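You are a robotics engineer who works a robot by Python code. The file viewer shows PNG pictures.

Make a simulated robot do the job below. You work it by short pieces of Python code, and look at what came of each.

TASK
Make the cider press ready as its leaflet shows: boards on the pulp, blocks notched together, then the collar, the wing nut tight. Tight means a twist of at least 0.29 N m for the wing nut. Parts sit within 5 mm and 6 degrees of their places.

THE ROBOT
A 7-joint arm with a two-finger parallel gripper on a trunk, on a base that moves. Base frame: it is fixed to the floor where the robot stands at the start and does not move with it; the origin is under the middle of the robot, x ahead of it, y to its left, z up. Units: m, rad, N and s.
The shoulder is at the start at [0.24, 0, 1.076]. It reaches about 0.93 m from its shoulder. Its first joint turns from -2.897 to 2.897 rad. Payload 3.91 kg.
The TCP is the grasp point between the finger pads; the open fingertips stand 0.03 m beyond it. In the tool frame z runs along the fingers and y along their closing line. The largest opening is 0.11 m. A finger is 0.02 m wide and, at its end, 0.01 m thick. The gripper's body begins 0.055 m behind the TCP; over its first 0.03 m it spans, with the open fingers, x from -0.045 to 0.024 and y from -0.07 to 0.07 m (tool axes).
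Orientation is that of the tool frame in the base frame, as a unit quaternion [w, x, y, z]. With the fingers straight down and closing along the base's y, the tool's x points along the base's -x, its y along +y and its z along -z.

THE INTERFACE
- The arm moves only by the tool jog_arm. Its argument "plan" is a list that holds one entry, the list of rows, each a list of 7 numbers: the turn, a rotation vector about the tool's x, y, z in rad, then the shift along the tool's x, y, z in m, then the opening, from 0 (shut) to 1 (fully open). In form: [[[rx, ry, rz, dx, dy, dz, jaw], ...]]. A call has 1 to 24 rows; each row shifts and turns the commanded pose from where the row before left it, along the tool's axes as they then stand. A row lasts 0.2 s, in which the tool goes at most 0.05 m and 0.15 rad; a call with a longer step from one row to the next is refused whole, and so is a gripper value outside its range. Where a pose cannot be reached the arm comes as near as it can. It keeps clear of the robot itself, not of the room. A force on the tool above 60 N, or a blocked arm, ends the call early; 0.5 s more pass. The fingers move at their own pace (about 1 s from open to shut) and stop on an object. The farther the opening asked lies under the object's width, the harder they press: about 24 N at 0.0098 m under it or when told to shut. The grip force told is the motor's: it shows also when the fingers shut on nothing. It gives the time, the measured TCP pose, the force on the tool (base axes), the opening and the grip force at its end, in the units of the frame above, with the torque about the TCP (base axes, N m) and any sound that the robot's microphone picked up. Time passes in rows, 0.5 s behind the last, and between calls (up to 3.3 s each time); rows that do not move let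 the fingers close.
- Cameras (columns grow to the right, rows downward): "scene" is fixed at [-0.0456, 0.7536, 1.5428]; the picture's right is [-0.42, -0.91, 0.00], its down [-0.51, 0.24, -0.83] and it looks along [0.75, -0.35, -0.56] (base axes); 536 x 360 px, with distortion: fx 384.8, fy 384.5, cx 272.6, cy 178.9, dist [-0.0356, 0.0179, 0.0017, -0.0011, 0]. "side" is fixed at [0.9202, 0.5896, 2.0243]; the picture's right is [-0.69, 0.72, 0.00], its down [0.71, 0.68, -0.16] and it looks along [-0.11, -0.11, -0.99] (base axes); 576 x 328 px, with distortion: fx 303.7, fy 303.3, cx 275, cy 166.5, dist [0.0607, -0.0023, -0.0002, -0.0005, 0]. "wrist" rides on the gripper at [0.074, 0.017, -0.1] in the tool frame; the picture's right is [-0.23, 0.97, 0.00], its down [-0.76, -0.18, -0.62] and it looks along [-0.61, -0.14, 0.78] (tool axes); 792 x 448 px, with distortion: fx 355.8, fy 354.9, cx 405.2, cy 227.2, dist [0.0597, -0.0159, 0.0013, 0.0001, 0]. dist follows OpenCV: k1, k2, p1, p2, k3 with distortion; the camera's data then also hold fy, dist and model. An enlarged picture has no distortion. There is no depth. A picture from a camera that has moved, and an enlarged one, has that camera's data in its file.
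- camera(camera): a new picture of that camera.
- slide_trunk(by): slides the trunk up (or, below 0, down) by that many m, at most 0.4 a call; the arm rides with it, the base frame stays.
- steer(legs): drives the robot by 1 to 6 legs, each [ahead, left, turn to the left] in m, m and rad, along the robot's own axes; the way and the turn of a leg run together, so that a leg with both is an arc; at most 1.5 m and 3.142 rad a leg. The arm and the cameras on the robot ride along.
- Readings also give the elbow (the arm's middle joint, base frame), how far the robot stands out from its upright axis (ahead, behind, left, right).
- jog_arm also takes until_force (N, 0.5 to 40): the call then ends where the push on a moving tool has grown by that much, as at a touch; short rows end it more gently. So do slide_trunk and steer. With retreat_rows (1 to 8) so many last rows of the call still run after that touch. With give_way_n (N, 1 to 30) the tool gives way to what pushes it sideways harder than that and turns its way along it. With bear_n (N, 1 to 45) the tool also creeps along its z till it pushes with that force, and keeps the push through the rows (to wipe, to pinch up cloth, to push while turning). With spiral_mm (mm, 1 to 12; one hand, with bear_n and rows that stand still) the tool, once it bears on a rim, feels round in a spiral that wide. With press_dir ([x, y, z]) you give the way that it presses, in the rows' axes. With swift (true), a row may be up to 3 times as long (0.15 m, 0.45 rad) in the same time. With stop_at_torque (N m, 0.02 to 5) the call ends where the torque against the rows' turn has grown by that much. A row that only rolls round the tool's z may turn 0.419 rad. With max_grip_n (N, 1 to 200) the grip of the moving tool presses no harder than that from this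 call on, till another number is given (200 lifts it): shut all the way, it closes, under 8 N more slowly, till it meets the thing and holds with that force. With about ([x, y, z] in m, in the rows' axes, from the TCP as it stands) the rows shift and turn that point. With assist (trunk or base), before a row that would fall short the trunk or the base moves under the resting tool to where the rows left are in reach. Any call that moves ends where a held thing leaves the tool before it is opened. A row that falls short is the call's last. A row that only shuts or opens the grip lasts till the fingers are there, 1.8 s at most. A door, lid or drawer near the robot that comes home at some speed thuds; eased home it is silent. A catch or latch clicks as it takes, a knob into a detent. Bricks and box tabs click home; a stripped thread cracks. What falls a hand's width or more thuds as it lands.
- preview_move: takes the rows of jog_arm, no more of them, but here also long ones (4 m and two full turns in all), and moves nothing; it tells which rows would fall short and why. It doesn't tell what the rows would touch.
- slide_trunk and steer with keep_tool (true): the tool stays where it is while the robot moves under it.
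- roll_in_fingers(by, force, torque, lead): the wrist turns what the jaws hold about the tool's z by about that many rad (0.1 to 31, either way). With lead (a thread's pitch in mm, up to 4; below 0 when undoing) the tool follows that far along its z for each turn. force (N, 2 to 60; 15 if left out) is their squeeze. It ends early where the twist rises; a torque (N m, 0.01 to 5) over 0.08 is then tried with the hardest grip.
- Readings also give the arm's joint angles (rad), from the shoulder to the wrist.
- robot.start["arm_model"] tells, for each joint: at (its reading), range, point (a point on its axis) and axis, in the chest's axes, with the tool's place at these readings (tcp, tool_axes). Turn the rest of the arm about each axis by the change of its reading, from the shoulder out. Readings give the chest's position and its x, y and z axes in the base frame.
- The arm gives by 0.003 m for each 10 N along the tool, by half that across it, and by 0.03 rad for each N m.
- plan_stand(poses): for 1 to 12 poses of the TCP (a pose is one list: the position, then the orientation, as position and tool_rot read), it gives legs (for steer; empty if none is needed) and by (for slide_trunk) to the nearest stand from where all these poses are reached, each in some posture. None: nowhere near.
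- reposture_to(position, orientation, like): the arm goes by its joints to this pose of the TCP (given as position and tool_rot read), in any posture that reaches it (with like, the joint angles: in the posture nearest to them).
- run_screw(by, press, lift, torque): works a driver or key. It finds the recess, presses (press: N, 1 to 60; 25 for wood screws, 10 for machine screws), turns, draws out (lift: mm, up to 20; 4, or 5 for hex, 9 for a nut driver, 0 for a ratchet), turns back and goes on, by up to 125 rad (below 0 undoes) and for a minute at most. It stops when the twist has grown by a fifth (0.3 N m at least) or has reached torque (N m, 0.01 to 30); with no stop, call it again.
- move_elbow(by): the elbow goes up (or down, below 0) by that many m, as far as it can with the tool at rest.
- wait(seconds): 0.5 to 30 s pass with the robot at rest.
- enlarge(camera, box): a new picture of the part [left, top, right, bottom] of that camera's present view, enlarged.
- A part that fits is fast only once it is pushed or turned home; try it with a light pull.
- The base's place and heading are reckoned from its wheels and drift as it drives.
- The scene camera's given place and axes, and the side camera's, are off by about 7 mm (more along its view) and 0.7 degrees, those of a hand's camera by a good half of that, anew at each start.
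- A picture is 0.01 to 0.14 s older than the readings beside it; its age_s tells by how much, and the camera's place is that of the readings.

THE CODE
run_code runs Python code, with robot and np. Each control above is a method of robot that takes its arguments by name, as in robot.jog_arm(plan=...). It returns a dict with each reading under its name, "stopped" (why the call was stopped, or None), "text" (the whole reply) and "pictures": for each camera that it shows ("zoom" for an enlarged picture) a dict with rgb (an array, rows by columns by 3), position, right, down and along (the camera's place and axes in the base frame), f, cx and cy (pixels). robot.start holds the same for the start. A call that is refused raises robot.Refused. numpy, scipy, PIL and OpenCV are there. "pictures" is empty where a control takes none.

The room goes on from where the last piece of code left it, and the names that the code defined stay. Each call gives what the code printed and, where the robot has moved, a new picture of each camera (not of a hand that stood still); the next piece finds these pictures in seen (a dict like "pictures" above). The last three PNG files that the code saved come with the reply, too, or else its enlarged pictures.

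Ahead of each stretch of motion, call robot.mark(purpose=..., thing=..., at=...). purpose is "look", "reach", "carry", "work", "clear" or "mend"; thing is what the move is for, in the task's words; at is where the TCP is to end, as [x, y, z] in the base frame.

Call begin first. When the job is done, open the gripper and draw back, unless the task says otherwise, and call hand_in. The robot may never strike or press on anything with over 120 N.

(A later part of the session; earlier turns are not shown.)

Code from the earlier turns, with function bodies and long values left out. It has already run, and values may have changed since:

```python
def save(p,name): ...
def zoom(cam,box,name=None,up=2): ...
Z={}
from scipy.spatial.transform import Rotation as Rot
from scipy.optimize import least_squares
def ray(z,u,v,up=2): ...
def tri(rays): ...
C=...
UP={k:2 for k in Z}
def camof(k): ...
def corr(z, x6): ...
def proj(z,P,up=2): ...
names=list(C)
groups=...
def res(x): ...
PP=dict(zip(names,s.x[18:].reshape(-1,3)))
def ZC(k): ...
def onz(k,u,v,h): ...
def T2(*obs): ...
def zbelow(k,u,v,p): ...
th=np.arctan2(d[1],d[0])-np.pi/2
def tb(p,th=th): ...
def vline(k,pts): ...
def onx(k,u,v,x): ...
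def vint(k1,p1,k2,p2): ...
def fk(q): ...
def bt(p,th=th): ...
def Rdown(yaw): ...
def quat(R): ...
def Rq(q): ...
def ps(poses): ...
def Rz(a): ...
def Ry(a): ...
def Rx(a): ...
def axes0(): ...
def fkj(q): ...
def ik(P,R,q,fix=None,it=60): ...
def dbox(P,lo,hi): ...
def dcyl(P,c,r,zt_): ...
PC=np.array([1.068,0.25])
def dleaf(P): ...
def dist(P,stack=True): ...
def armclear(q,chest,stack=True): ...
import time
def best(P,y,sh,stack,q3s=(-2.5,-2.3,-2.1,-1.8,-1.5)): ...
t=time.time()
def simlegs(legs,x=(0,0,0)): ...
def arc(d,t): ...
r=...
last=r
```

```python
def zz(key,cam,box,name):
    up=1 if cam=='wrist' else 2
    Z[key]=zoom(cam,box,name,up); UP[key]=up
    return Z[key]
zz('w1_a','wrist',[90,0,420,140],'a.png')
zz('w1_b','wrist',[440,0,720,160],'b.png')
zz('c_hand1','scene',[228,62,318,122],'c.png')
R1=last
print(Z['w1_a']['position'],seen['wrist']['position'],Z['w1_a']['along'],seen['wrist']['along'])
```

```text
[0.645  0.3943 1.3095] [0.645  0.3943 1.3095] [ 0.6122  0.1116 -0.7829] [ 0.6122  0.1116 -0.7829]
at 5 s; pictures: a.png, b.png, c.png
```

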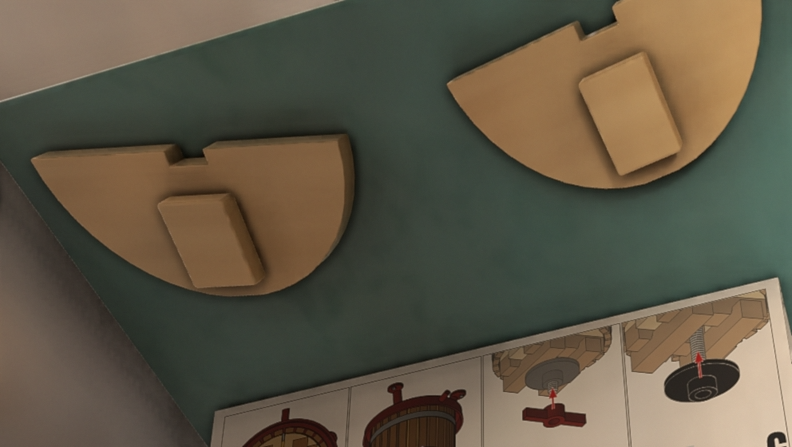

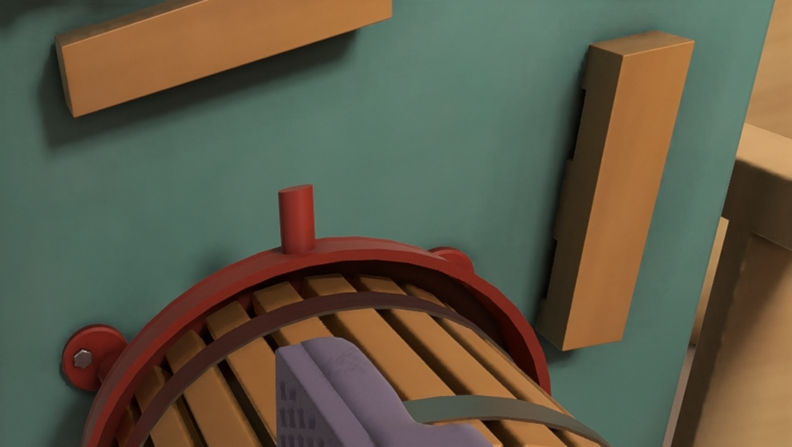

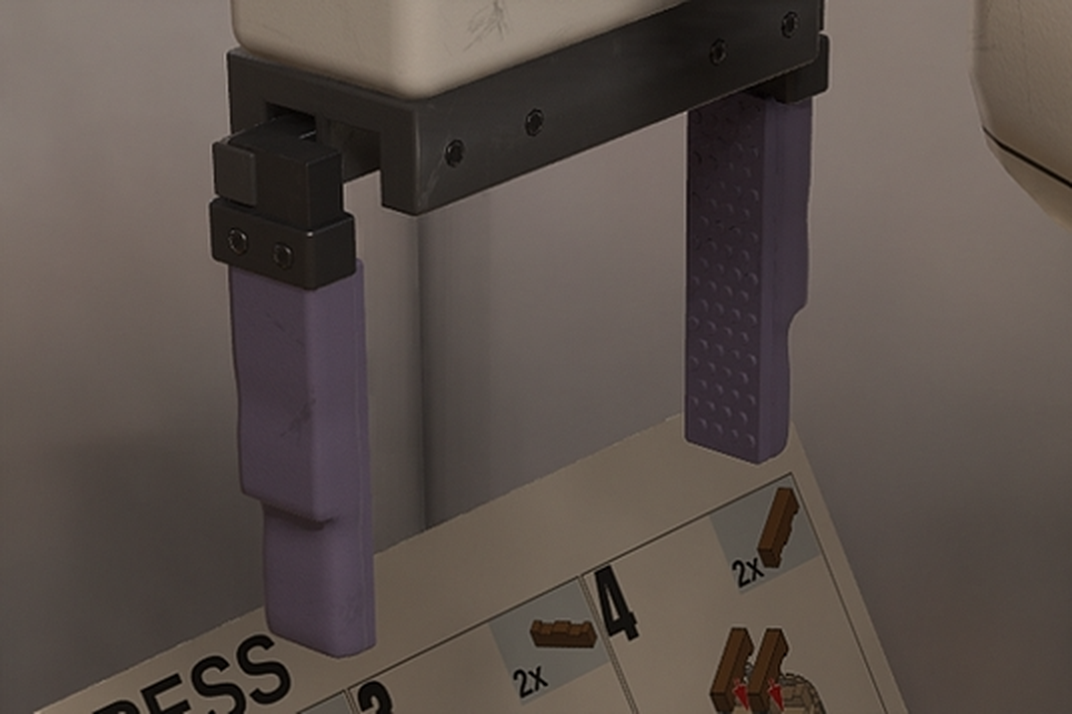

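```python
zz('s_hand1','side',[228,80,324,134],'a.png')
zoom('wrist',[170,150,300,240],'b.png')
zoom('wrist',[290,110,440,290],'c.png')
```

```text
at 5 s; pictures: a.png, b.png, c.png
```

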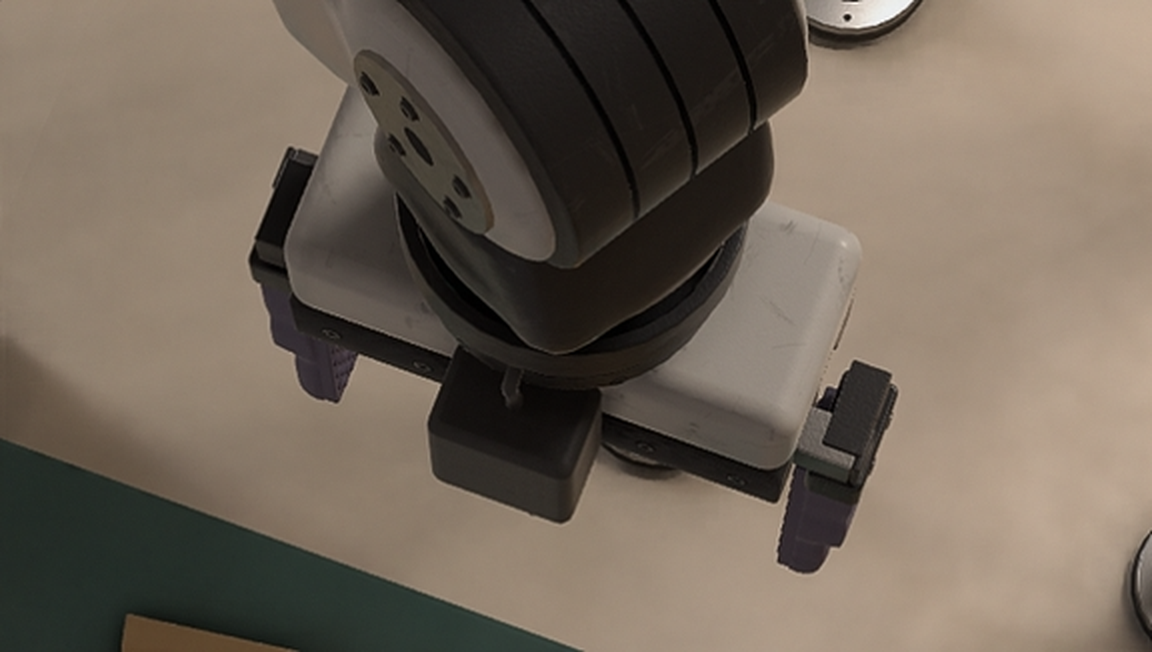

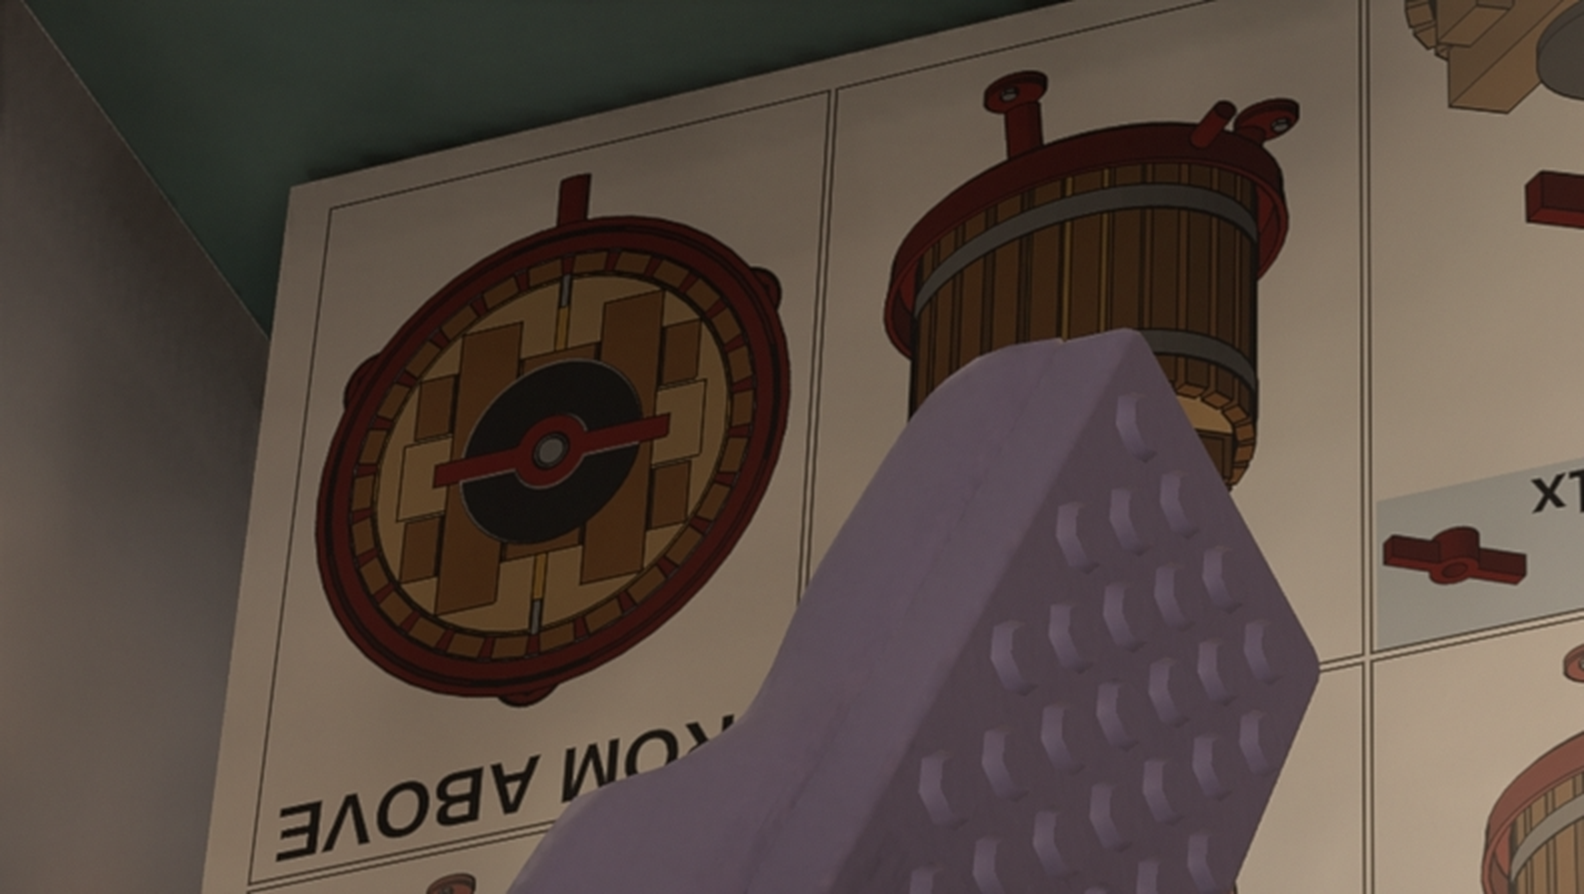

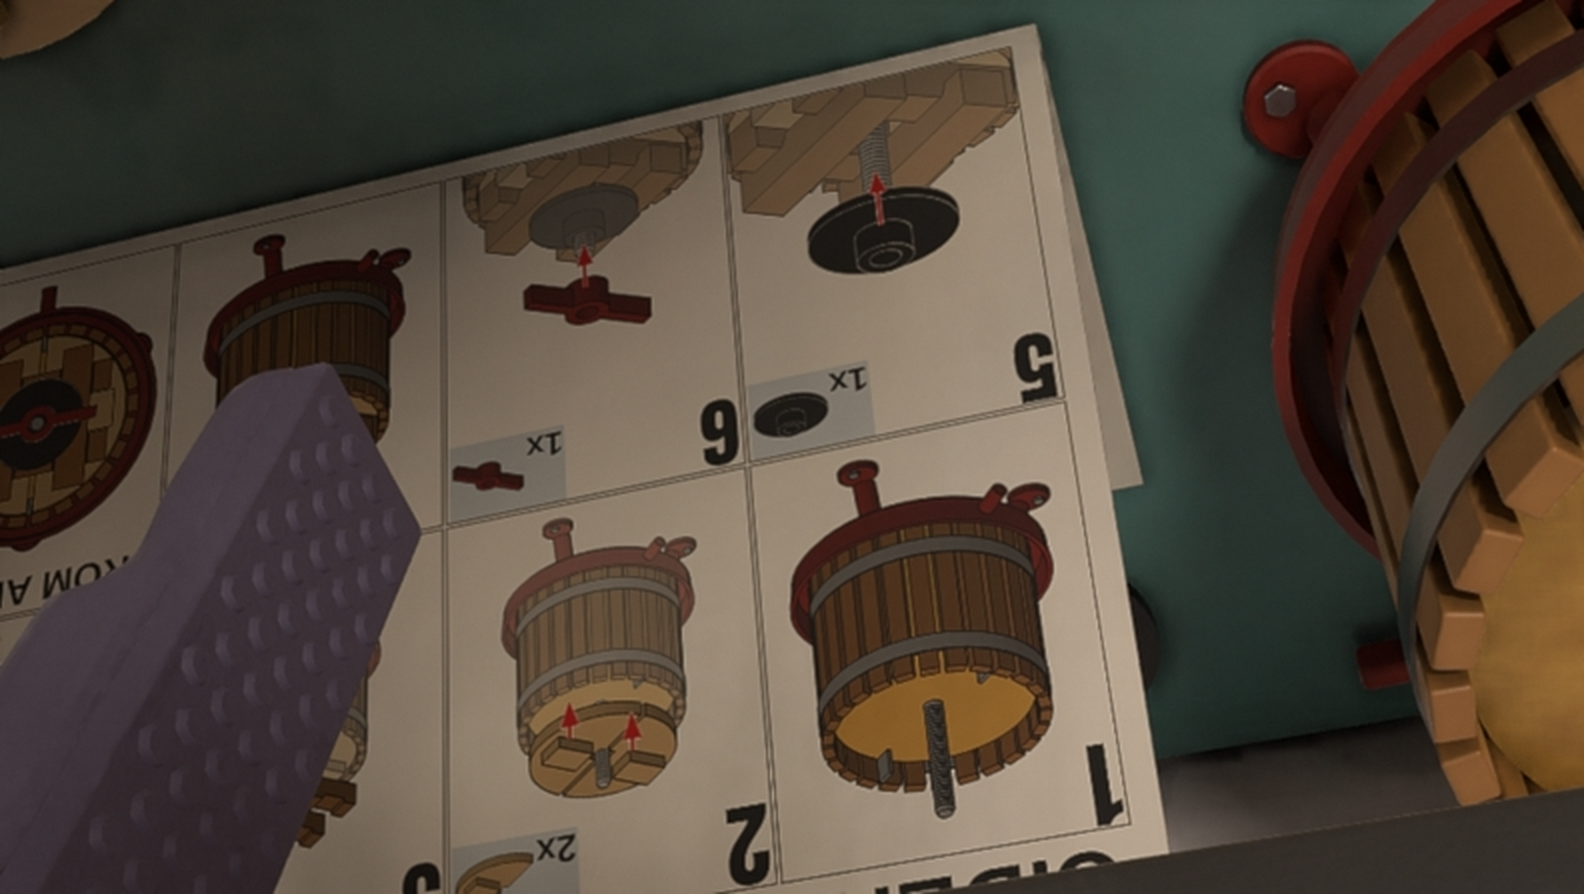

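```python
print(R1['position'],R1['tool_rot'],R1['joint angles'])
def mount(rd,z):
    R=Rq(rd['tool_rot']); return R.T@(z['position']-np.array(rd['position'])), R.T@np.array([z['right'],z['down'],z['along']]).T
m0=mount(robot.start,Z['w0']); m1=mount(R1,Z['w1_a']); print(m0,m1)
Mp=(m0[0]+m1[0])/2; MR=Rot.from_matrix(m0[1]).as_matrix()
RT=Rz(-th)   # base -> table axes
# shots: reported tool pose (table axes) + stand
SH={}
def addshot(n,rd,stand,zw=None):
    R=Rq(rd['tool_rot'])
    if zw is not None: R=Rot.from_matrix(np.array([zw['right'],zw['down'],zw['along']]).T@MR.T).as_matrix()
    SH[n]=dict(p=RT@np.array(rd['position']),R=RT@R,stand=stand,g=rd['grip_width'])
addshot(0,robot.start,0,Z['w0']); addshot(1,R1,1,Z['w1_a'])
ZS={'w0':0,'w0_a':0,'w0_b':0,'c_hand0':0,'w1_a':1,'w1_b':1,'c_hand1':1,'s_hand1':1}
OBS=[(k,a,u,v,1.5) for k in C for a,u,v in C[k]]
def ob(img,sig=1.5,**kw):
    for k,(u,v) in kw.items(): OBS.append((k,img,u,v,sig))
ob('w1_a',B1_c1=(31,158),B1_c2=(339,141),B1_h1=(156,201),B1_h2=(223,198),B1_h3=(255,286),B1_h4=(192,289),B2_c1=(447,85),B2_h1=(578,79),B2_h2=(643,52),B2_h3=(680,152),B2_h4=(620,177))
ob('w1_b',U1_a=(62,47),U1_d=(73,118),U1_c=(392,16),U2_a=(623,55),U2_b=(694,40),U2_c=(624,340),U2_d=(561,351))
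ob('c_hand0',T_s1=(537,266),T_s2=(612,247),T_s3=(790,204),T_s4=(860,186))
ob('c_hand1',T_s1=(455,153),T_s2=(534,122),T_s3=(718,51),T_s4=(789,24))
ob('w0',1.0,T_s1=(629.5,290),T_s2=(502,308),T_s3=(242,347),T_s4=(146,362))
ob('s_hand1',2,T_b1=(736,480),T_b2=(644,446),T_b3=(421,366),T_b4=(331,333))
# fingertip inner corners: F_<x sign><y sign>
ob('c_hand0',4,F_mm=(616,531),F_pm=(692,567),F_pp=(317,677))
ob('c_hand1',4,F_mm=(685,441),F_pm=(758,466),F_pp=(376,648))
ob('w0',3,F_pm=(270,182),F_mm=(290,215),F_pp=(532,126),F_mp=(533,165))
TP={'T_s1':[0.022,0.043,-0.064],'T_s2':[0.022,0.023,-0.064],'T_s3':[0.022,-0.023,-0.064],'T_s4':[0.022,-0.043,-0.064]}
GROUPS=groups
EST={}
def solve(verbose=True):
    global EST
    pts=sorted({o[0] for o in OBS if o[0][:2] not in('T_','F_')}); shots=sorted(SH); stands=sorted({SH[s]['stand'] for s in shots})
    idx={};n=0
    for k,m in [('cam0',6),('cam1',6),('cam2',6),('scr',4)]+[(('st',s),3) for s in stands]+[(('sh',s),6) for s in shots]+[(p,3) for p in pts]: idx[k]=slice(n,n+m);n+=m
    x0=np.zeros(n); x0[idx['scr']]=[0.022,0.043,0.023,-0.064]
    for k in idx:
        if k in EST: x0[idx[k]]=EST[k]
    E0={k:x0[v] for k,v in idx.items()}
    for p in pts:
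        if p not in EST: x0[idx[p]]=tri([ray(camW(o[1],E0),o[2],o[3],UP[o[1]]) for o in OBS if o[0]==p])[0]
    byimg={}
    for o in OBS: byimg.setdefault(o[1],[]).append(o)
    def f(x,lab=False):
        E={k:x[v] for k,v in idx.items()}; r=[];L=[]
        for img,os_ in byimg.items():
            z=camW(img,E); P=[]
            if img in ZS: tp,tR=toolW(ZS[img],E)
            for o in os_:
                k=o[0]
                if k[:2]=='T_':
                    s=E['scr']; l=[s[0] if k[2]=='s' else -s[0],[s[1],s[2],-s[2],-s[1]][int(k[3])-1],s[3]]; P.append(tp+tR@l)
                elif k[:2]=='F_':
                    sg={'p':1,'m':-1}; P.append(tp+tR@[0.01*sg[k[2]],SH[ZS[img]]['g']/2*sg[k[3]],0.03])
                else: P.append(E[k])
            e=(proj(z,np.array(P),UP[img])-[o[2:4] for o in os_])/np.array([o[4] for o in os_])[:,None]; r.append(e.ravel())
            if lab: L+=[(round(float(np.linalg.norm(ee)),1),o[0],img) for ee,o in zip(e,os_)]
        if lab: return sorted(L)[::-1]
        for g in GROUPS:
            z_=np.array([E[k][2] for k in g if k in E]); r.append((z_-z_.mean())/0.0002)
        sig=np.array([0.01,0.01,0.01,0.005,0.005,0.008])
        r+=[E['cam0']/sig,E['cam1']/sig,E['cam2']/(sig*0.6)]
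        for s in stands: r.append(E['st',s]/([1e-4]*3 if s==0 else [0.01,0.01,0.015]))
        for s in shots: r.append(E['sh',s]/[0.002,0.002,0.002,0.0008,0.0008,0.0008])
        return np.concatenate(r)
    s=least_squares(f,x0,x_scale=0.001,loss='soft_l1',f_scale=2.0)
    EST={k:s.x[v] for k,v in idx.items()}
    if verbose:
        print('rms',np.sqrt(np.mean(s.fun**2)),f(s.x,True)[:6])
        for k in idx:
            if k not in pts: print(k,EST[k])
    return s,idx
SC=np.array([1.0,0.2,0])  # stand corrections turn about this point
def o2w(p,R,stand,E=None):
    d=(E or EST).get(('st',stand),np.zeros(3)); Q=Rz(d[2]); return Q@(p-SC)+SC+[d[0],d[1],0],Q@R
def w2o(p,R,stand):
    d=EST.get(('st',stand),np.zeros(3)); Q=Rz(-d[2]); return Q@(np.array(p)-SC-[d[0],d[1],0])+SC,Q@R
def toolW(n,E=None):
    E=E or EST; s=SH[n]; p,R=o2w(s['p'],s['R'],s['stand'],E); d=E.get(('sh',n),np.zeros(6))
    return p+d[3:],Rot.from_rotvec(d[:3]).as_matrix()@R
def camW(k,E=None):
    E=E or EST; z=dict(Z[k]); c=camof(k)
    if c==2:
        p,R=toolW(ZS[k],E); z['position']=p+R@Mp; z['right'],z['down'],z['along']=(R@MR).T
    else:
        for a in('position','right','down','along'): z[a]=RT@z[a]
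    return corr(z,E['cam%d'%c])
t=time.time(); s,idx=solve(); print(time.time()-t)
for k in names: print(k,EST[k])
```

```text
[0.719, 0.4074, 1.2103] [0.0, -0.203, 0.979, 0.0] [1.33, 1.742, -0.873, 2.173, -0.986, 2.009, -2.101]
(array([ 0.0737,  0.017 , -0.0991]), array([[-0.2285, -0.7623, -0.6055],
       [ 0.9735, -0.1776, -0.1439],
       [ 0.0021, -0.6223,  0.7827]])) (array([ 0.0731,  0.0174, -0.0992]), array([[-0.2267, -0.7624, -0.6061],
       [ 0.974 , -0.1774, -0.141 ],
       [ 0.    , -0.6222,  0.7829]]))
rms 0.5958849446193464 [(2.8, 'B2_h1', 'w1_a'), (2.3, 'B1_h3', 'w1_a'), (2.2, 'B1_h4', 'w1_a'), (2.1, 'B2_h2', 'w1_a'), (1.8, 'B2_h2', 'c_boards'), (1.8, 'B1_h2', 'w1_a')]
cam0 [-0.0043  0.0019  0.0011  0.0037 -0.0017  0.0012]
cam1 [-0.0013 -0.0096  0.008  -0.0008 -0.0085  0.0131]
cam2 [-0.0019  0.0019  0.0028  0.0022  0.001  -0.0067]
scr [ 0.0227  0.046   0.0252 -0.0643]
('st', 0) [-0.  0. -0.]
('st', 1) [-0.0027 -0.0036 -0.0055]
('sh', 0) [ 0.0005 -0.0008  0.0003 -0.      0.0001  0.0005]
('sh', 1) [-0.0013  0.0001 -0.0001 -0.     -0.     -0.0006]
2.335644245147705
B1_c1 [ 0.7816 -0.3443  0.7576]
B1_c2 [ 0.8153 -0.1619  0.7576]
B1_h1 [ 0.8194 -0.2765  0.7737]
B1_h2 [ 0.8264 -0.2381  0.7737]
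B1_h3 [ 0.8761 -0.2469  0.7736]
B1_h4 [ 0.8691 -0.2862  0.7736]
B2_c1 [ 0.8026 -0.0866  0.7577]
B2_c2 [0.7778 0.097  0.7576]
B2_h1 [ 0.8171 -0.0104  0.7737]
B2_h2 [0.8122 0.0279 0.7737]
B2_h3 [0.863  0.0347 0.7736]
B2_h4 [ 0.8681 -0.004   0.7736]
L1_a [0.7764 0.1312 0.7715]
L1_b [0.7756 0.2803 0.7715]
L1_c [0.8068 0.2806 0.7715]
L1_d [0.8078 0.1316 0.7715]
U1_a [0.8363 0.1546 0.7715]
U1_b [0.8285 0.3037 0.7715]
U1_c [0.8597 0.3055 0.7715]
U1_d [0.8676 0.1561 0.7715]
U2_a [0.9025 0.4133 0.7715]
U2_b [0.9032 0.4447 0.7715]
U2_c [1.0519 0.4395 0.7715]
U2_d [1.0516 0.4078 0.7714]
L2_a [1.2326 0.3264 0.7715]
L2_d [1.2643 0.3255 0.7715]
rod [1.0635 0.2499 1.0835]
rib1 [0.985  0.2507 0.9901]
rib2 [1.1423 0.2493 0.9901]
at 5 s; pictures: none, as the robot has not moved
```

```python
from scipy.ndimage import gaussian_filter1d
STAND=1
def Rphi(phi): return Rdown(np.radians(phi-180))   # phi: where the tool's x (camera) points, table axes
def phiof(R): return np.degrees(np.arctan2(R[1,0],R[0,0]))
CMD=dict(p=RT@np.array([0.7180,0.4071,1.2101]),R=RT@Rdown(0.409),g=0.11)
CMD['phi']=180+np.degrees(0.409-th)
def mkrows(wps,v=0.04,w=0.13,rnd=0.03,minrows=2):
    # wps: (position, phi, opening) in world table axes; smooth rows from the commanded pose
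    dth=np.degrees(EST.get(('st',STAND),np.zeros(3))[2])
    K=[np.r_[CMD['p'],CMD['phi'],CMD['g']]]+[np.r_[w2o(np.array(p,float),np.eye(3),STAND)[0],ph-dth,g] for p,ph,g in wps]
    K=np.array(K); cost=lambda D:np.maximum(np.maximum(np.linalg.norm(D[:,:3],axis=1)/v,np.abs(np.radians(D[:,3]))/w),1e-6)
    S=np.r_[0,np.cumsum(cost(np.diff(K,axis=0)))]; N=600; s=np.linspace(0,S[-1],N)
    D=np.array([np.interp(s,S,K[:,i]) for i in range(5)]).T
    if len(wps)>1:
        ext=np.r_[2*D[0]-D[:0:-1],D,2*D[-1]-D[-2::-1]]
        D2=gaussian_filter1d(ext,max(1e-3,rnd/v/S[-1]*N),axis=0)[N-1:2*N-1]; D[:,:4]=D2[:,:4]
    S2=np.r_[0,np.cumsum(cost(np.diff(D,axis=0)))]; T=S2[-1]
    n=minrows
    while True:
        sp=np.minimum(1,np.minimum((np.arange(n)+0.7)/2.2,(np.arange(n)[::-1]+0.5)/2.6))
        if sp.sum()>=T: break
        n+=1
    st=np.cumsum(sp)/sp.sum()*T
    return np.array([np.interp(st,S2,D[:,i]) for i in range(5)]).T
def torows(Q):
    p,R=CMD['p'],CMD['R']; rows=[]
    for q in Q:
        R2=Rphi(q[3]); rows.append([float(x) for x in np.r_[Rot.from_matrix(R.T@R2).as_rotvec(),R.T@(q[:3]-p),np.clip(q[4]/0.11,0,1)]]); p,R=q[:3],R2
    return rows
def meas(r=None):
    r=r or last; return o2w(RT@np.array(r['position']),RT@Rq(r['tool_rot']),STAND)
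def chestW(r=None):
    r=r or last; return o2w(RT@np.array(r['chest position']),RT@np.array(r['chest axes']).T,STAND)
def report(r):
    p,R=meas(r); c=o2w(CMD['p'],CMD['R'],STAND)[0]
    extra=[l for l in r['text'].split('\n') if l.split(':')[0] not in('time_s','position','tool_rot','contact_force','ft_torque','grip_width','finger_force','joint angles','elbow','trunk travel left (down, up)','robot x, y, heading','stands out','chest position','chest axes')]
    print('t',r['time_s'],'p',p,'cmd',c,'phi %.2f'%phiof(R),'z',R[:,2],'\n  F',RT@np.array(r['contact_force']),'T',RT@np.array(r['ft_torque']),'grip',r['grip_width'],r['finger_force'],'\n  q',r['joint angles'],'elbow',RT@np.array(r['elbow']),'chest z',r['chest position'][2],'stopped',r['stopped'],extra)
def go(wps,hold=0,preview=False,v=0.04,w=0.13,rnd=0.03,minrows=2,**kw):
    global last
    Q=mkrows(wps,v,w,rnd,minrows)
    if hold: Q=np.r_[Q,[Q[-1]]*hold]
    if preview:
        k=int(np.ceil(len(Q)/24)); Qs=Q[::-1][::k][::-1]
        print(len(Q),'rows;',robot.preview_move(plan=[torows(Qs)])['text']); return Q
    for part in np.array_split(Q,int(np.ceil(len(Q)/24))):
        r=robot.jog_arm(plan=[torows(part)],**kw); last=r
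        q=part[-1]; CMD.update(p=q[:3].copy(),R=Rphi(q[3]),phi=q[3],g=q[4]); report(r)
        if r['stopped']: print('STOPPED: commanded pose unknown'); break
    return r
def handle(n):
    H=np.array([EST[n+'_h%d'%i] for i in(1,2,3,4)]); d=EST[n+'_c2']-EST[n+'_c1']
    return H.mean(0),np.degrees(np.arctan2(d[1],d[0]))-90
h,y=handle('B2'); print(h,y)
wp=[((h[0],h[1],0.86),180+y,0.064)]
Q=go(wp,preview=True)
ch=chestW()[0]; q=np.array(last['joint angles'])
for k in Q: q,ok=ik(o2w(k[:3],np.eye(3),1)[0]-ch,Rphi(k[3]),q)
print(q,ok,fkj(q)[2][3]+ch)
```

```text
[0.8401 0.0121 0.7737] 7.680800897399962
12 rows; every row is in reach
[ 1.644   1.2053 -1.7052  2.2809 -1.9349  1.7094 -2.645 ] True [ 0.5323 -0.1742  1.0277]
at 5 s; pictures: scene, wrist, side
```

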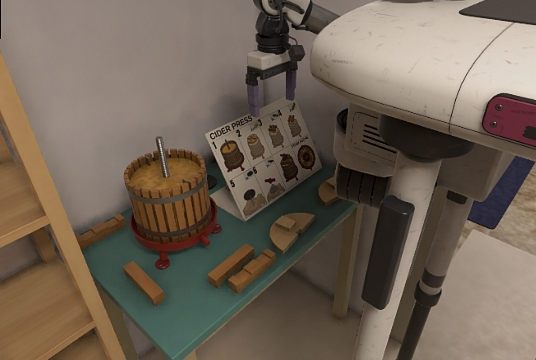

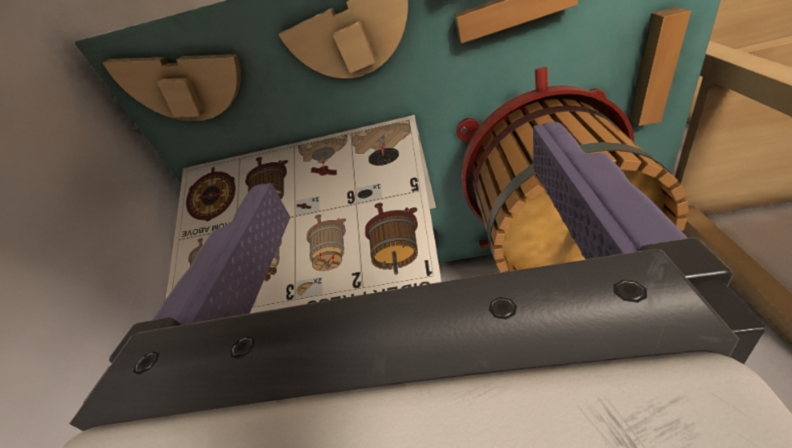

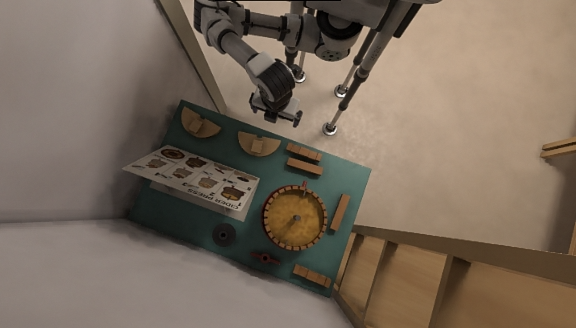

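```python
def mark(purpose,thing,p):
    robot.mark(purpose=purpose,thing=thing,at=[float(v) for v in RT.T@w2o(p,np.eye(3),STAND)[0]])
mark('reach','first board',(h[0],h[1],0.79))
go(wp)
zz('w2_a','wrist',[230,20,630,246],'a.png')
addshot(2,last,1,Z['w2_a']); ZS['w2_a']=2
def snap(key,n):
    Z[key]=robot.camera(camera='wrist')['pictures']['wrist']; UP[key]=1; ZS[key]=n
snap('w2',2)
def pred(k,ns=None):
    z=camW(k); H,W=Z[k]['rgb'].shape[:2]; out={}
    for n in (ns or [n for n in EST if isinstance(n,str) and len(EST[n])==3]):
        uv=proj(z,EST[n],UP[k])[0]
        if 0<uv[0]<W*UP[k] and 0<uv[1]<H*UP[k] and (EST[n]-z['position'])@z['along']>0: out[n]=(int(round(uv[0])),int(round(uv[1])))
    return out
print(pred('w2')); print(pred('w2_a'))
```

```text
t 7.7 p [0.8394 0.0116 0.8597] cmd [0.8401 0.0121 0.86  ] phi -172.59 z [-0.0037  0.0025 -1.    ] 
  F [-0.4589  0.1984  0.4   ] T [-0.004  -0.0092  0.    ] grip 0.0641 0.1 
  q [1.59, 1.468, -1.817, 2.278, -1.806, 1.452, -2.564] elbow [ 0.5514 -0.1937  1.1175] chest z 1.1615 stopped None ["joints allow a turn about the tool's z of: [5.76, -0.349]"]
{'B1_c2': (87, 99), 'B1_h3': (1, 215), 'B2_c1': (209, 62), 'B2_h1': (354, 86), 'B2_h2': (427, 69), 'B2_h3': (443, 158), 'B2_h4': (380, 172), 'L1_d': (646, 30), 'L2_a': (710, 420), 'L2_d': (699, 432), 'U1_a': (675, 87), 'U1_d': (656, 142)}
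{'B2_h1': (246, 129), 'B2_h2': (391, 94), 'B2_h3': (425, 271), 'B2_h4': (299, 298)}
at 8 s; pictures: scene, wrist, side, a.png
```

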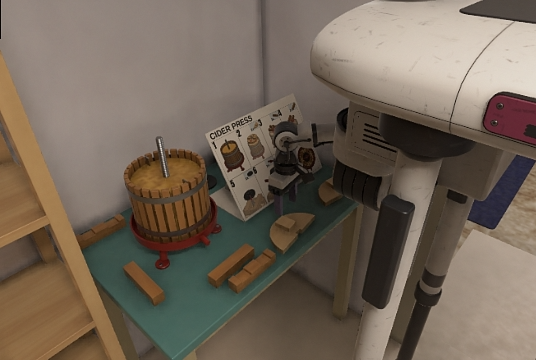

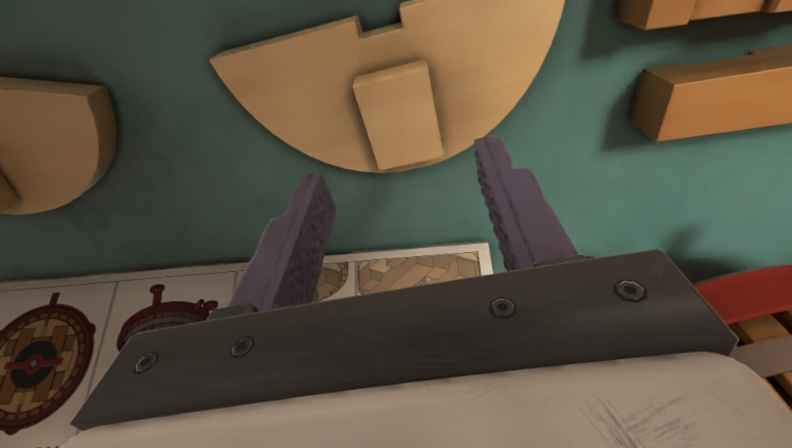

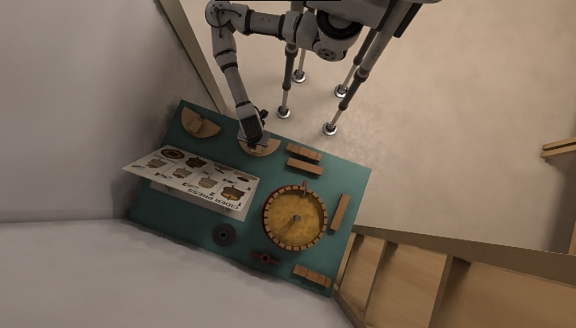

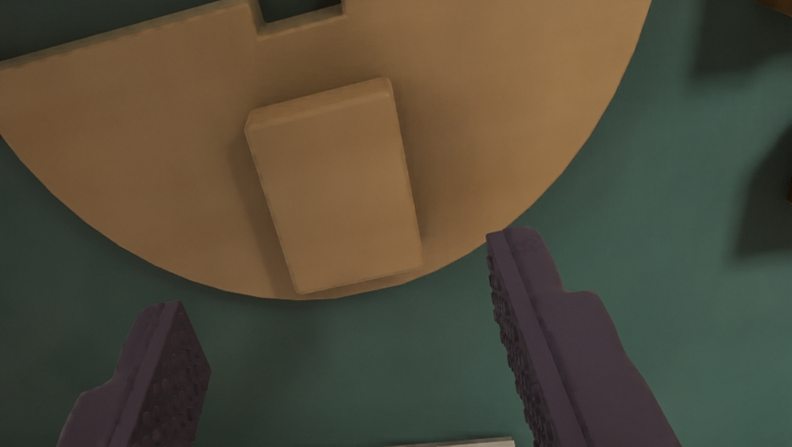

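```python
zz('w2_b','wrist',[600,0,792,150],'a.png'); ZS['w2_b']=2
zz('w2_c','wrist',[190,0,450,110],'b.png'); ZS['w2_c']=2
zz('c_hand2','scene',[240,165,330,225],'c.png'); ZS['c_hand2']=2
print(pred('w2_b'),pred('w2_c'))
def predT(k):
    p,R=toolW(ZS[k]); s=EST['scr']; g=SH[ZS[k]]['g']/2; out={}
    for sx,n in((1,'s'),(-1,'b')):
        for i,y_ in enumerate([s[1],s[2],-s[2],-s[1]]): out['T_%s%d'%(n,i+1)]=[sx*s[0],y_,s[3]]
    for a in 'pm':
        for b in 'pm': out['F_'+a+b]=[0.01 if a=='p' else -0.01,g if b=='p' else -g,0.03]
    return {n:tuple(int(round(x)) for x in proj(camW(k),p+R@l,UP[k])[0]) for n,l in out.items()}
print(predT('c_hand2'))
```

```text
{'L1_d': (292, 91), 'U1_a': (378, 257), 'U1_d': (329, 421)} {'B2_c1': (60, 193), 'B2_h1': (494, 261), 'B2_h2': (720, 206)}
{'T_s1': (527, 317), 'T_s2': (575, 273), 'T_s3': (688, 170), 'T_s4': (733, 130), 'T_b1': (363, 253), 'T_b2': (412, 211), 'T_b3': (528, 113), 'T_b4': (574, 74), 'F_pp': (511, 586), 'F_pm': (649, 451), 'F_mp': (442, 557), 'F_mm': (582, 424)}
at 8 s; pictures: a.png, b.png, c.png
```

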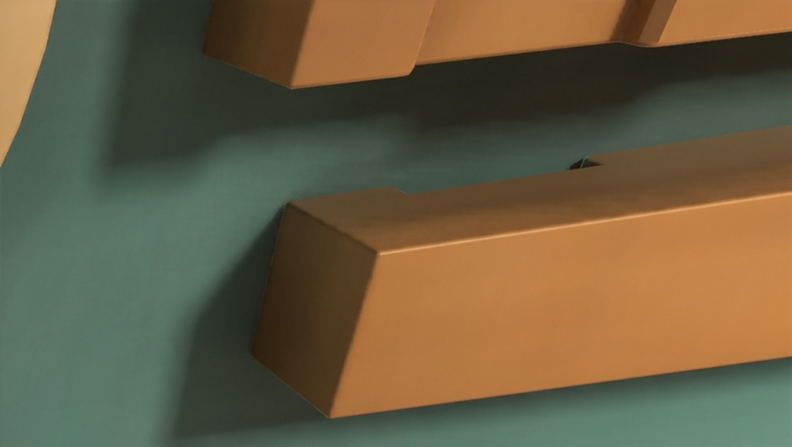

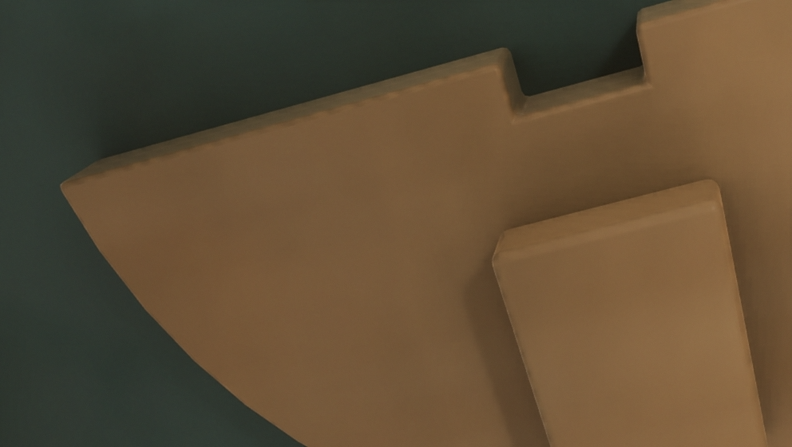

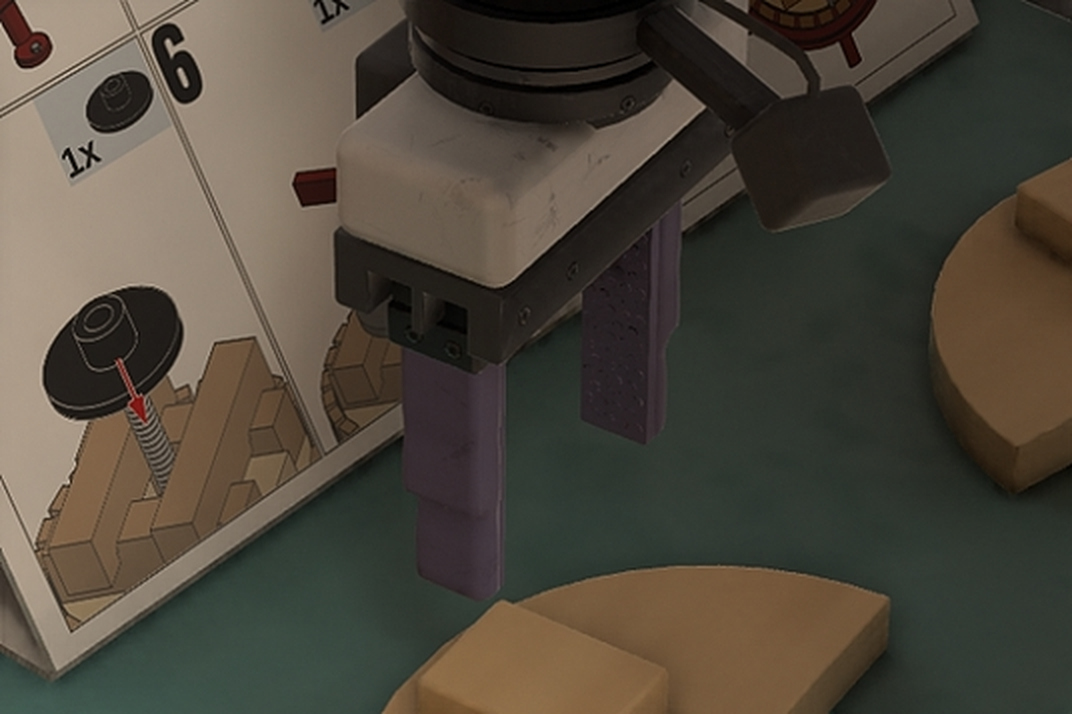

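```python
ob('w2_b',2,L1_d=(291,89),U1_a=(378,253),U1_d=(330,418),G_U1a=(287,204),G_U1d=(250,353),G_L1d=(203,53))
ob('w2_c',2,B2_c1=(59,187),B2_h1=(491,262),B2_h2=(721,203))
ob('w2_a',2,B2_h3=(423,267),B2_h4=(297,296))
ob('c_hand2',2,T_s1=(524,316),T_s2=(572,271),T_s3=(685,169))
ob('c_hand2',4,F_pm=(646,447),F_mm=(580,421),F_pp=(505,588))
ob('c_blocks',2,G_U1a=(671,238))
OBS[:]=[o for o in OBS if o[0] not in('G_U1d','G_L1d')]
s,idx=solve()
for k in names+['G_U1a']: print(k,EST[k])
cov=np.linalg.inv(s.jac.T@s.jac); sd=np.sqrt(np.diag(cov)); print(sd[idx['rod']],sd[idx['B2_h1']],sd[idx['cam2']])
def onZ(k,u,v,h):
    o,d=ray(camW(k),u,v,UP[k]); return o+d*(h-o[2])/d[2]
def zAt(k,u,v,p):
    o,d=ray(camW(k),u,v,UP[k]); t=((p[:2]-o[:2])@d[:2])/(d[:2]@d[:2]); return o+d*t
def fitcirc(P):
    P=np.array(P)[:,:2]; s=least_squares(lambda x:np.linalg.norm(P-x[:2],axis=1)-x[2],np.r_[P.mean(0),0.05]); return s.x,np.abs(s.fun).max()
zb=EST['B2_c1'][2]
arcp=[onZ('w2_a',u,v,zb) for u,v in [(0,136),(50,192),(120,247),(200,284),(300,300),(400,285),(470,253),(560,177),(620,82),(652,0)]]+[EST['B2_c1'],EST['B2_c2']]
c,e=fitcirc(arcp); print(c,e)
h,y=handle('B2'); Rb=Rz(np.radians(y))
for n,p in [('c1',EST['B2_c1']),('c2',EST['B2_c2'])]+[('h%d'%i,EST['B2_h%d'%i]) for i in (1,2,3,4)]+[('notch',onZ('w2_c',u,v,zb)) for u,v in [(500,66),(514,121),(650,86),(640,25)]]:
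    print(n,Rb.T@(p-[c[0],c[1],0]))
print('board bottom',zAt('c_blocks',993,220,EST['B2_c2']),zAt('c_blocks',993,173,EST['B2_c2']),'pulp',zAt('c_press',527,383,EST['rod']))
```

```text
rms 0.5930234683888004 [(3.5, 'B2_h1', 'w1_a'), (2.2, 'B2_h2', 'w1_a'), (2.2, 'B1_h3', 'w1_a'), (2.1, 'B1_h4', 'w1_a'), (1.8, 'B1_h2', 'w1_a'), (1.8, 'B1_h1', 'w1_a')]
cam0 [-0.004   0.0019  0.0009  0.0037 -0.0015  0.0015]
cam1 [-0.0015 -0.0094  0.0078 -0.0008 -0.0086  0.0132]
cam2 [-0.0014  0.0014  0.0028  0.0022  0.0011 -0.0067]
scr [ 0.0227  0.046   0.0253 -0.0642]
('st', 0) [-0.  0. -0.]
('st', 1) [-0.0025 -0.0034 -0.0048]
('sh', 0) [ 0.0005 -0.001   0.0003 -0.      0.0001  0.0005]
('sh', 1) [-0.0011 -0.0002 -0.0004 -0.0002 -0.0001 -0.0007]
('sh', 2) [-0.0007  0.0004  0.0002  0.0002  0.0001  0.0001]
B1_c1 [ 0.7814 -0.3444  0.7574]
B1_c2 [ 0.8151 -0.1619  0.7574]
B1_h1 [ 0.8192 -0.2765  0.7735]
B1_h2 [ 0.8263 -0.2381  0.7735]
B1_h3 [ 0.876  -0.247   0.7734]
B1_h4 [ 0.8689 -0.2863  0.7735]
B2_c1 [ 0.8023 -0.0866  0.7575]
B2_c2 [0.7777 0.0969 0.7574]
B2_h1 [ 0.8174 -0.0107  0.7735]
B2_h2 [0.8122 0.028  0.7735]
B2_h3 [0.8627 0.0345 0.7734]
B2_h4 [ 0.868  -0.0041  0.7734]
L1_a [0.7763 0.1311 0.7714]
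L1_b [0.7754 0.2802 0.7714]
L1_c [0.8066 0.2805 0.7713]
L1_d [0.8077 0.1315 0.7713]
U1_a [0.836  0.1546 0.7713]
U1_b [0.8283 0.3036 0.7714]
U1_c [0.8595 0.3054 0.7714]
U1_d [0.8673 0.1562 0.7714]
U2_a [0.9023 0.4133 0.7714]
U2_b [0.903  0.4446 0.7714]
U2_c [1.0516 0.4394 0.7714]
U2_d [1.0513 0.4078 0.7713]
L2_a [1.2323 0.3264 0.7714]
L2_d [1.2639 0.3255 0.7714]
rod [1.0634 0.2498 1.0834]
rib1 [0.9849 0.2506 0.99  ]
rib2 [1.1421 0.2492 0.99  ]
G_U1a [0.8361 0.1548 0.7398]
[0.0022 0.0024 0.0009] [0.0015 0.0018 0.0011] [0.0018 0.0022 0.0017 0.0003 0.0004 0.0006]
[0.7864 0.0047 0.0927] 0.00029518423651961334
c1 [ 0.0036 -0.0926  0.7575]
c2 [0.0036 0.0925 0.7574]
h1 [ 0.0286 -0.0194  0.7735]
h2 [0.0286 0.0197 0.7735]
h3 [0.0796 0.0194 0.7734]
h4 [ 0.0797 -0.0195  0.7734]
notch [ 0.0036 -0.0114  0.7575]
notch [ 0.0119 -0.0117  0.7575]
notch [0.0121 0.012  0.7575]
notch [0.0032 0.0124 0.7575]
board bottom [0.7776 0.0968 0.7407] [0.7776 0.0969 0.7573] pulp [1.0635 0.2501 0.9663]
at 8 s; pictures: none, as the robot has not moved
```

```python
BC2=np.r_[c[:2],0]; gp=BC2+Rb@[0.052,0,0]; gp[2]=0.7902; phiB2=180+y
go([(gp,phiB2,0.064)],v=0.03)
def grip(g,**kw):
    global last
    last=robot.jog_arm(plan=[[[0,0,0,0,0,0,g/0.11]]],**kw); CMD['g']=g; report(last)
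if not last['stopped'] and abs(last['contact_force'][2])<3: grip(0)
snap('w3',3); addshot(3,last,1,Z['w3']); print(pred('w3'))
```

```text
t 9.0 p [0.8368 0.0122 0.8033] cmd [0.838  0.0116 0.7902] phi -172.55 z [ 0.0068 -0.0232 -0.9997] 
  F [-4.3587  4.2815 33.4   ] T [-1.0806  0.0206 -0.07  ] grip 0.0635 0.1 
  q [1.574, 1.401, -1.957, 2.227, -1.967, 1.391, -2.55] elbow [ 0.555  -0.1928  1.088 ] chest z 1.1625 stopped None ["joints allow a turn about the tool's z of: [5.934, -0.524]"]
{'B1_c2': (11, 142), 'B2_c1': (159, 101), 'B2_h1': (340, 137), 'B2_h2': (436, 116), 'B2_h3': (454, 218), 'B2_h4': (376, 232), 'G_U1a': (713, 110), 'L1_d': (735, 71), 'U1_a': (766, 141), 'U1_d': (731, 206)}
at 9 s; pictures: scene, wrist, side
```

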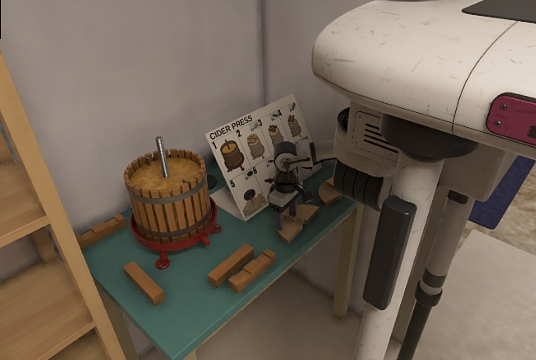

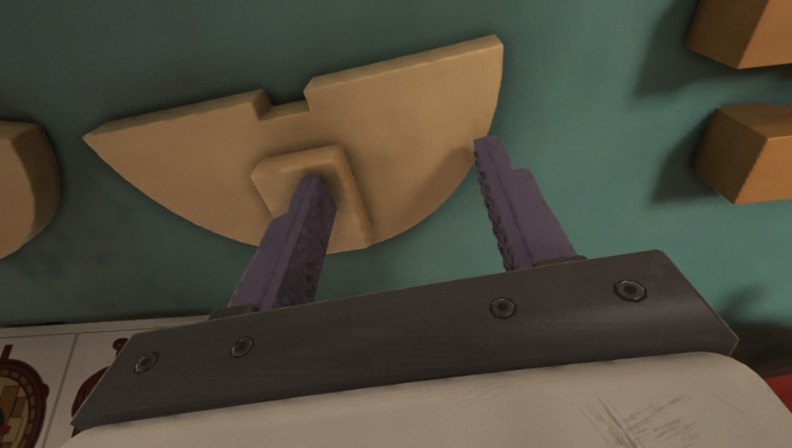

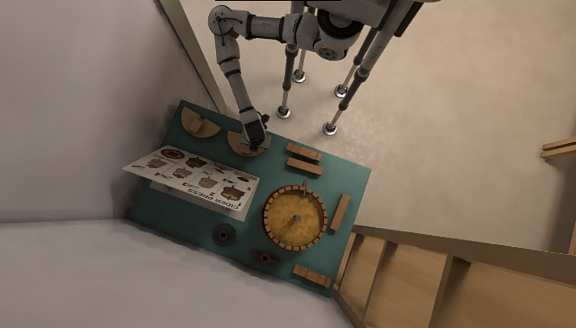

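```python
zz('w3_a','wrist',[70,20,520,260],'a.png'); ZS['w3_a']=3
zz('s_boards3','side',[175,100,290,165],'b.png')
zz('s_all3','side',[110,85,390,310],'c.png')
print(pred('w3_a'),pred('s_boards3'))
```

```text
{'B2_c1': (151, 154), 'B2_h1': (468, 216), 'B2_h2': (640, 178), 'B2_h3': (674, 363), 'B2_h4': (531, 387)} {'B1_c1': (98, 67), 'B1_c2': (461, 280), 'B1_h1': (199, 187), 'B1_h2': (277, 233), 'B1_h3': (212, 333), 'B1_h4': (133, 286), 'B2_c1': (636, 313), 'B2_c2': (1059, 406), 'B2_h1': (787, 396), 'B2_h2': (877, 416), 'B2_h3': (849, 533), 'B2_h4': (758, 513), 'G_U1a': (1138, 587), 'L1_a': (1137, 423), 'L1_d': (1113, 492), 'U1_a': (1141, 573), 'U1_d': (1119, 644)}
at 9 s; pictures: a.png, b.png, c.png
```

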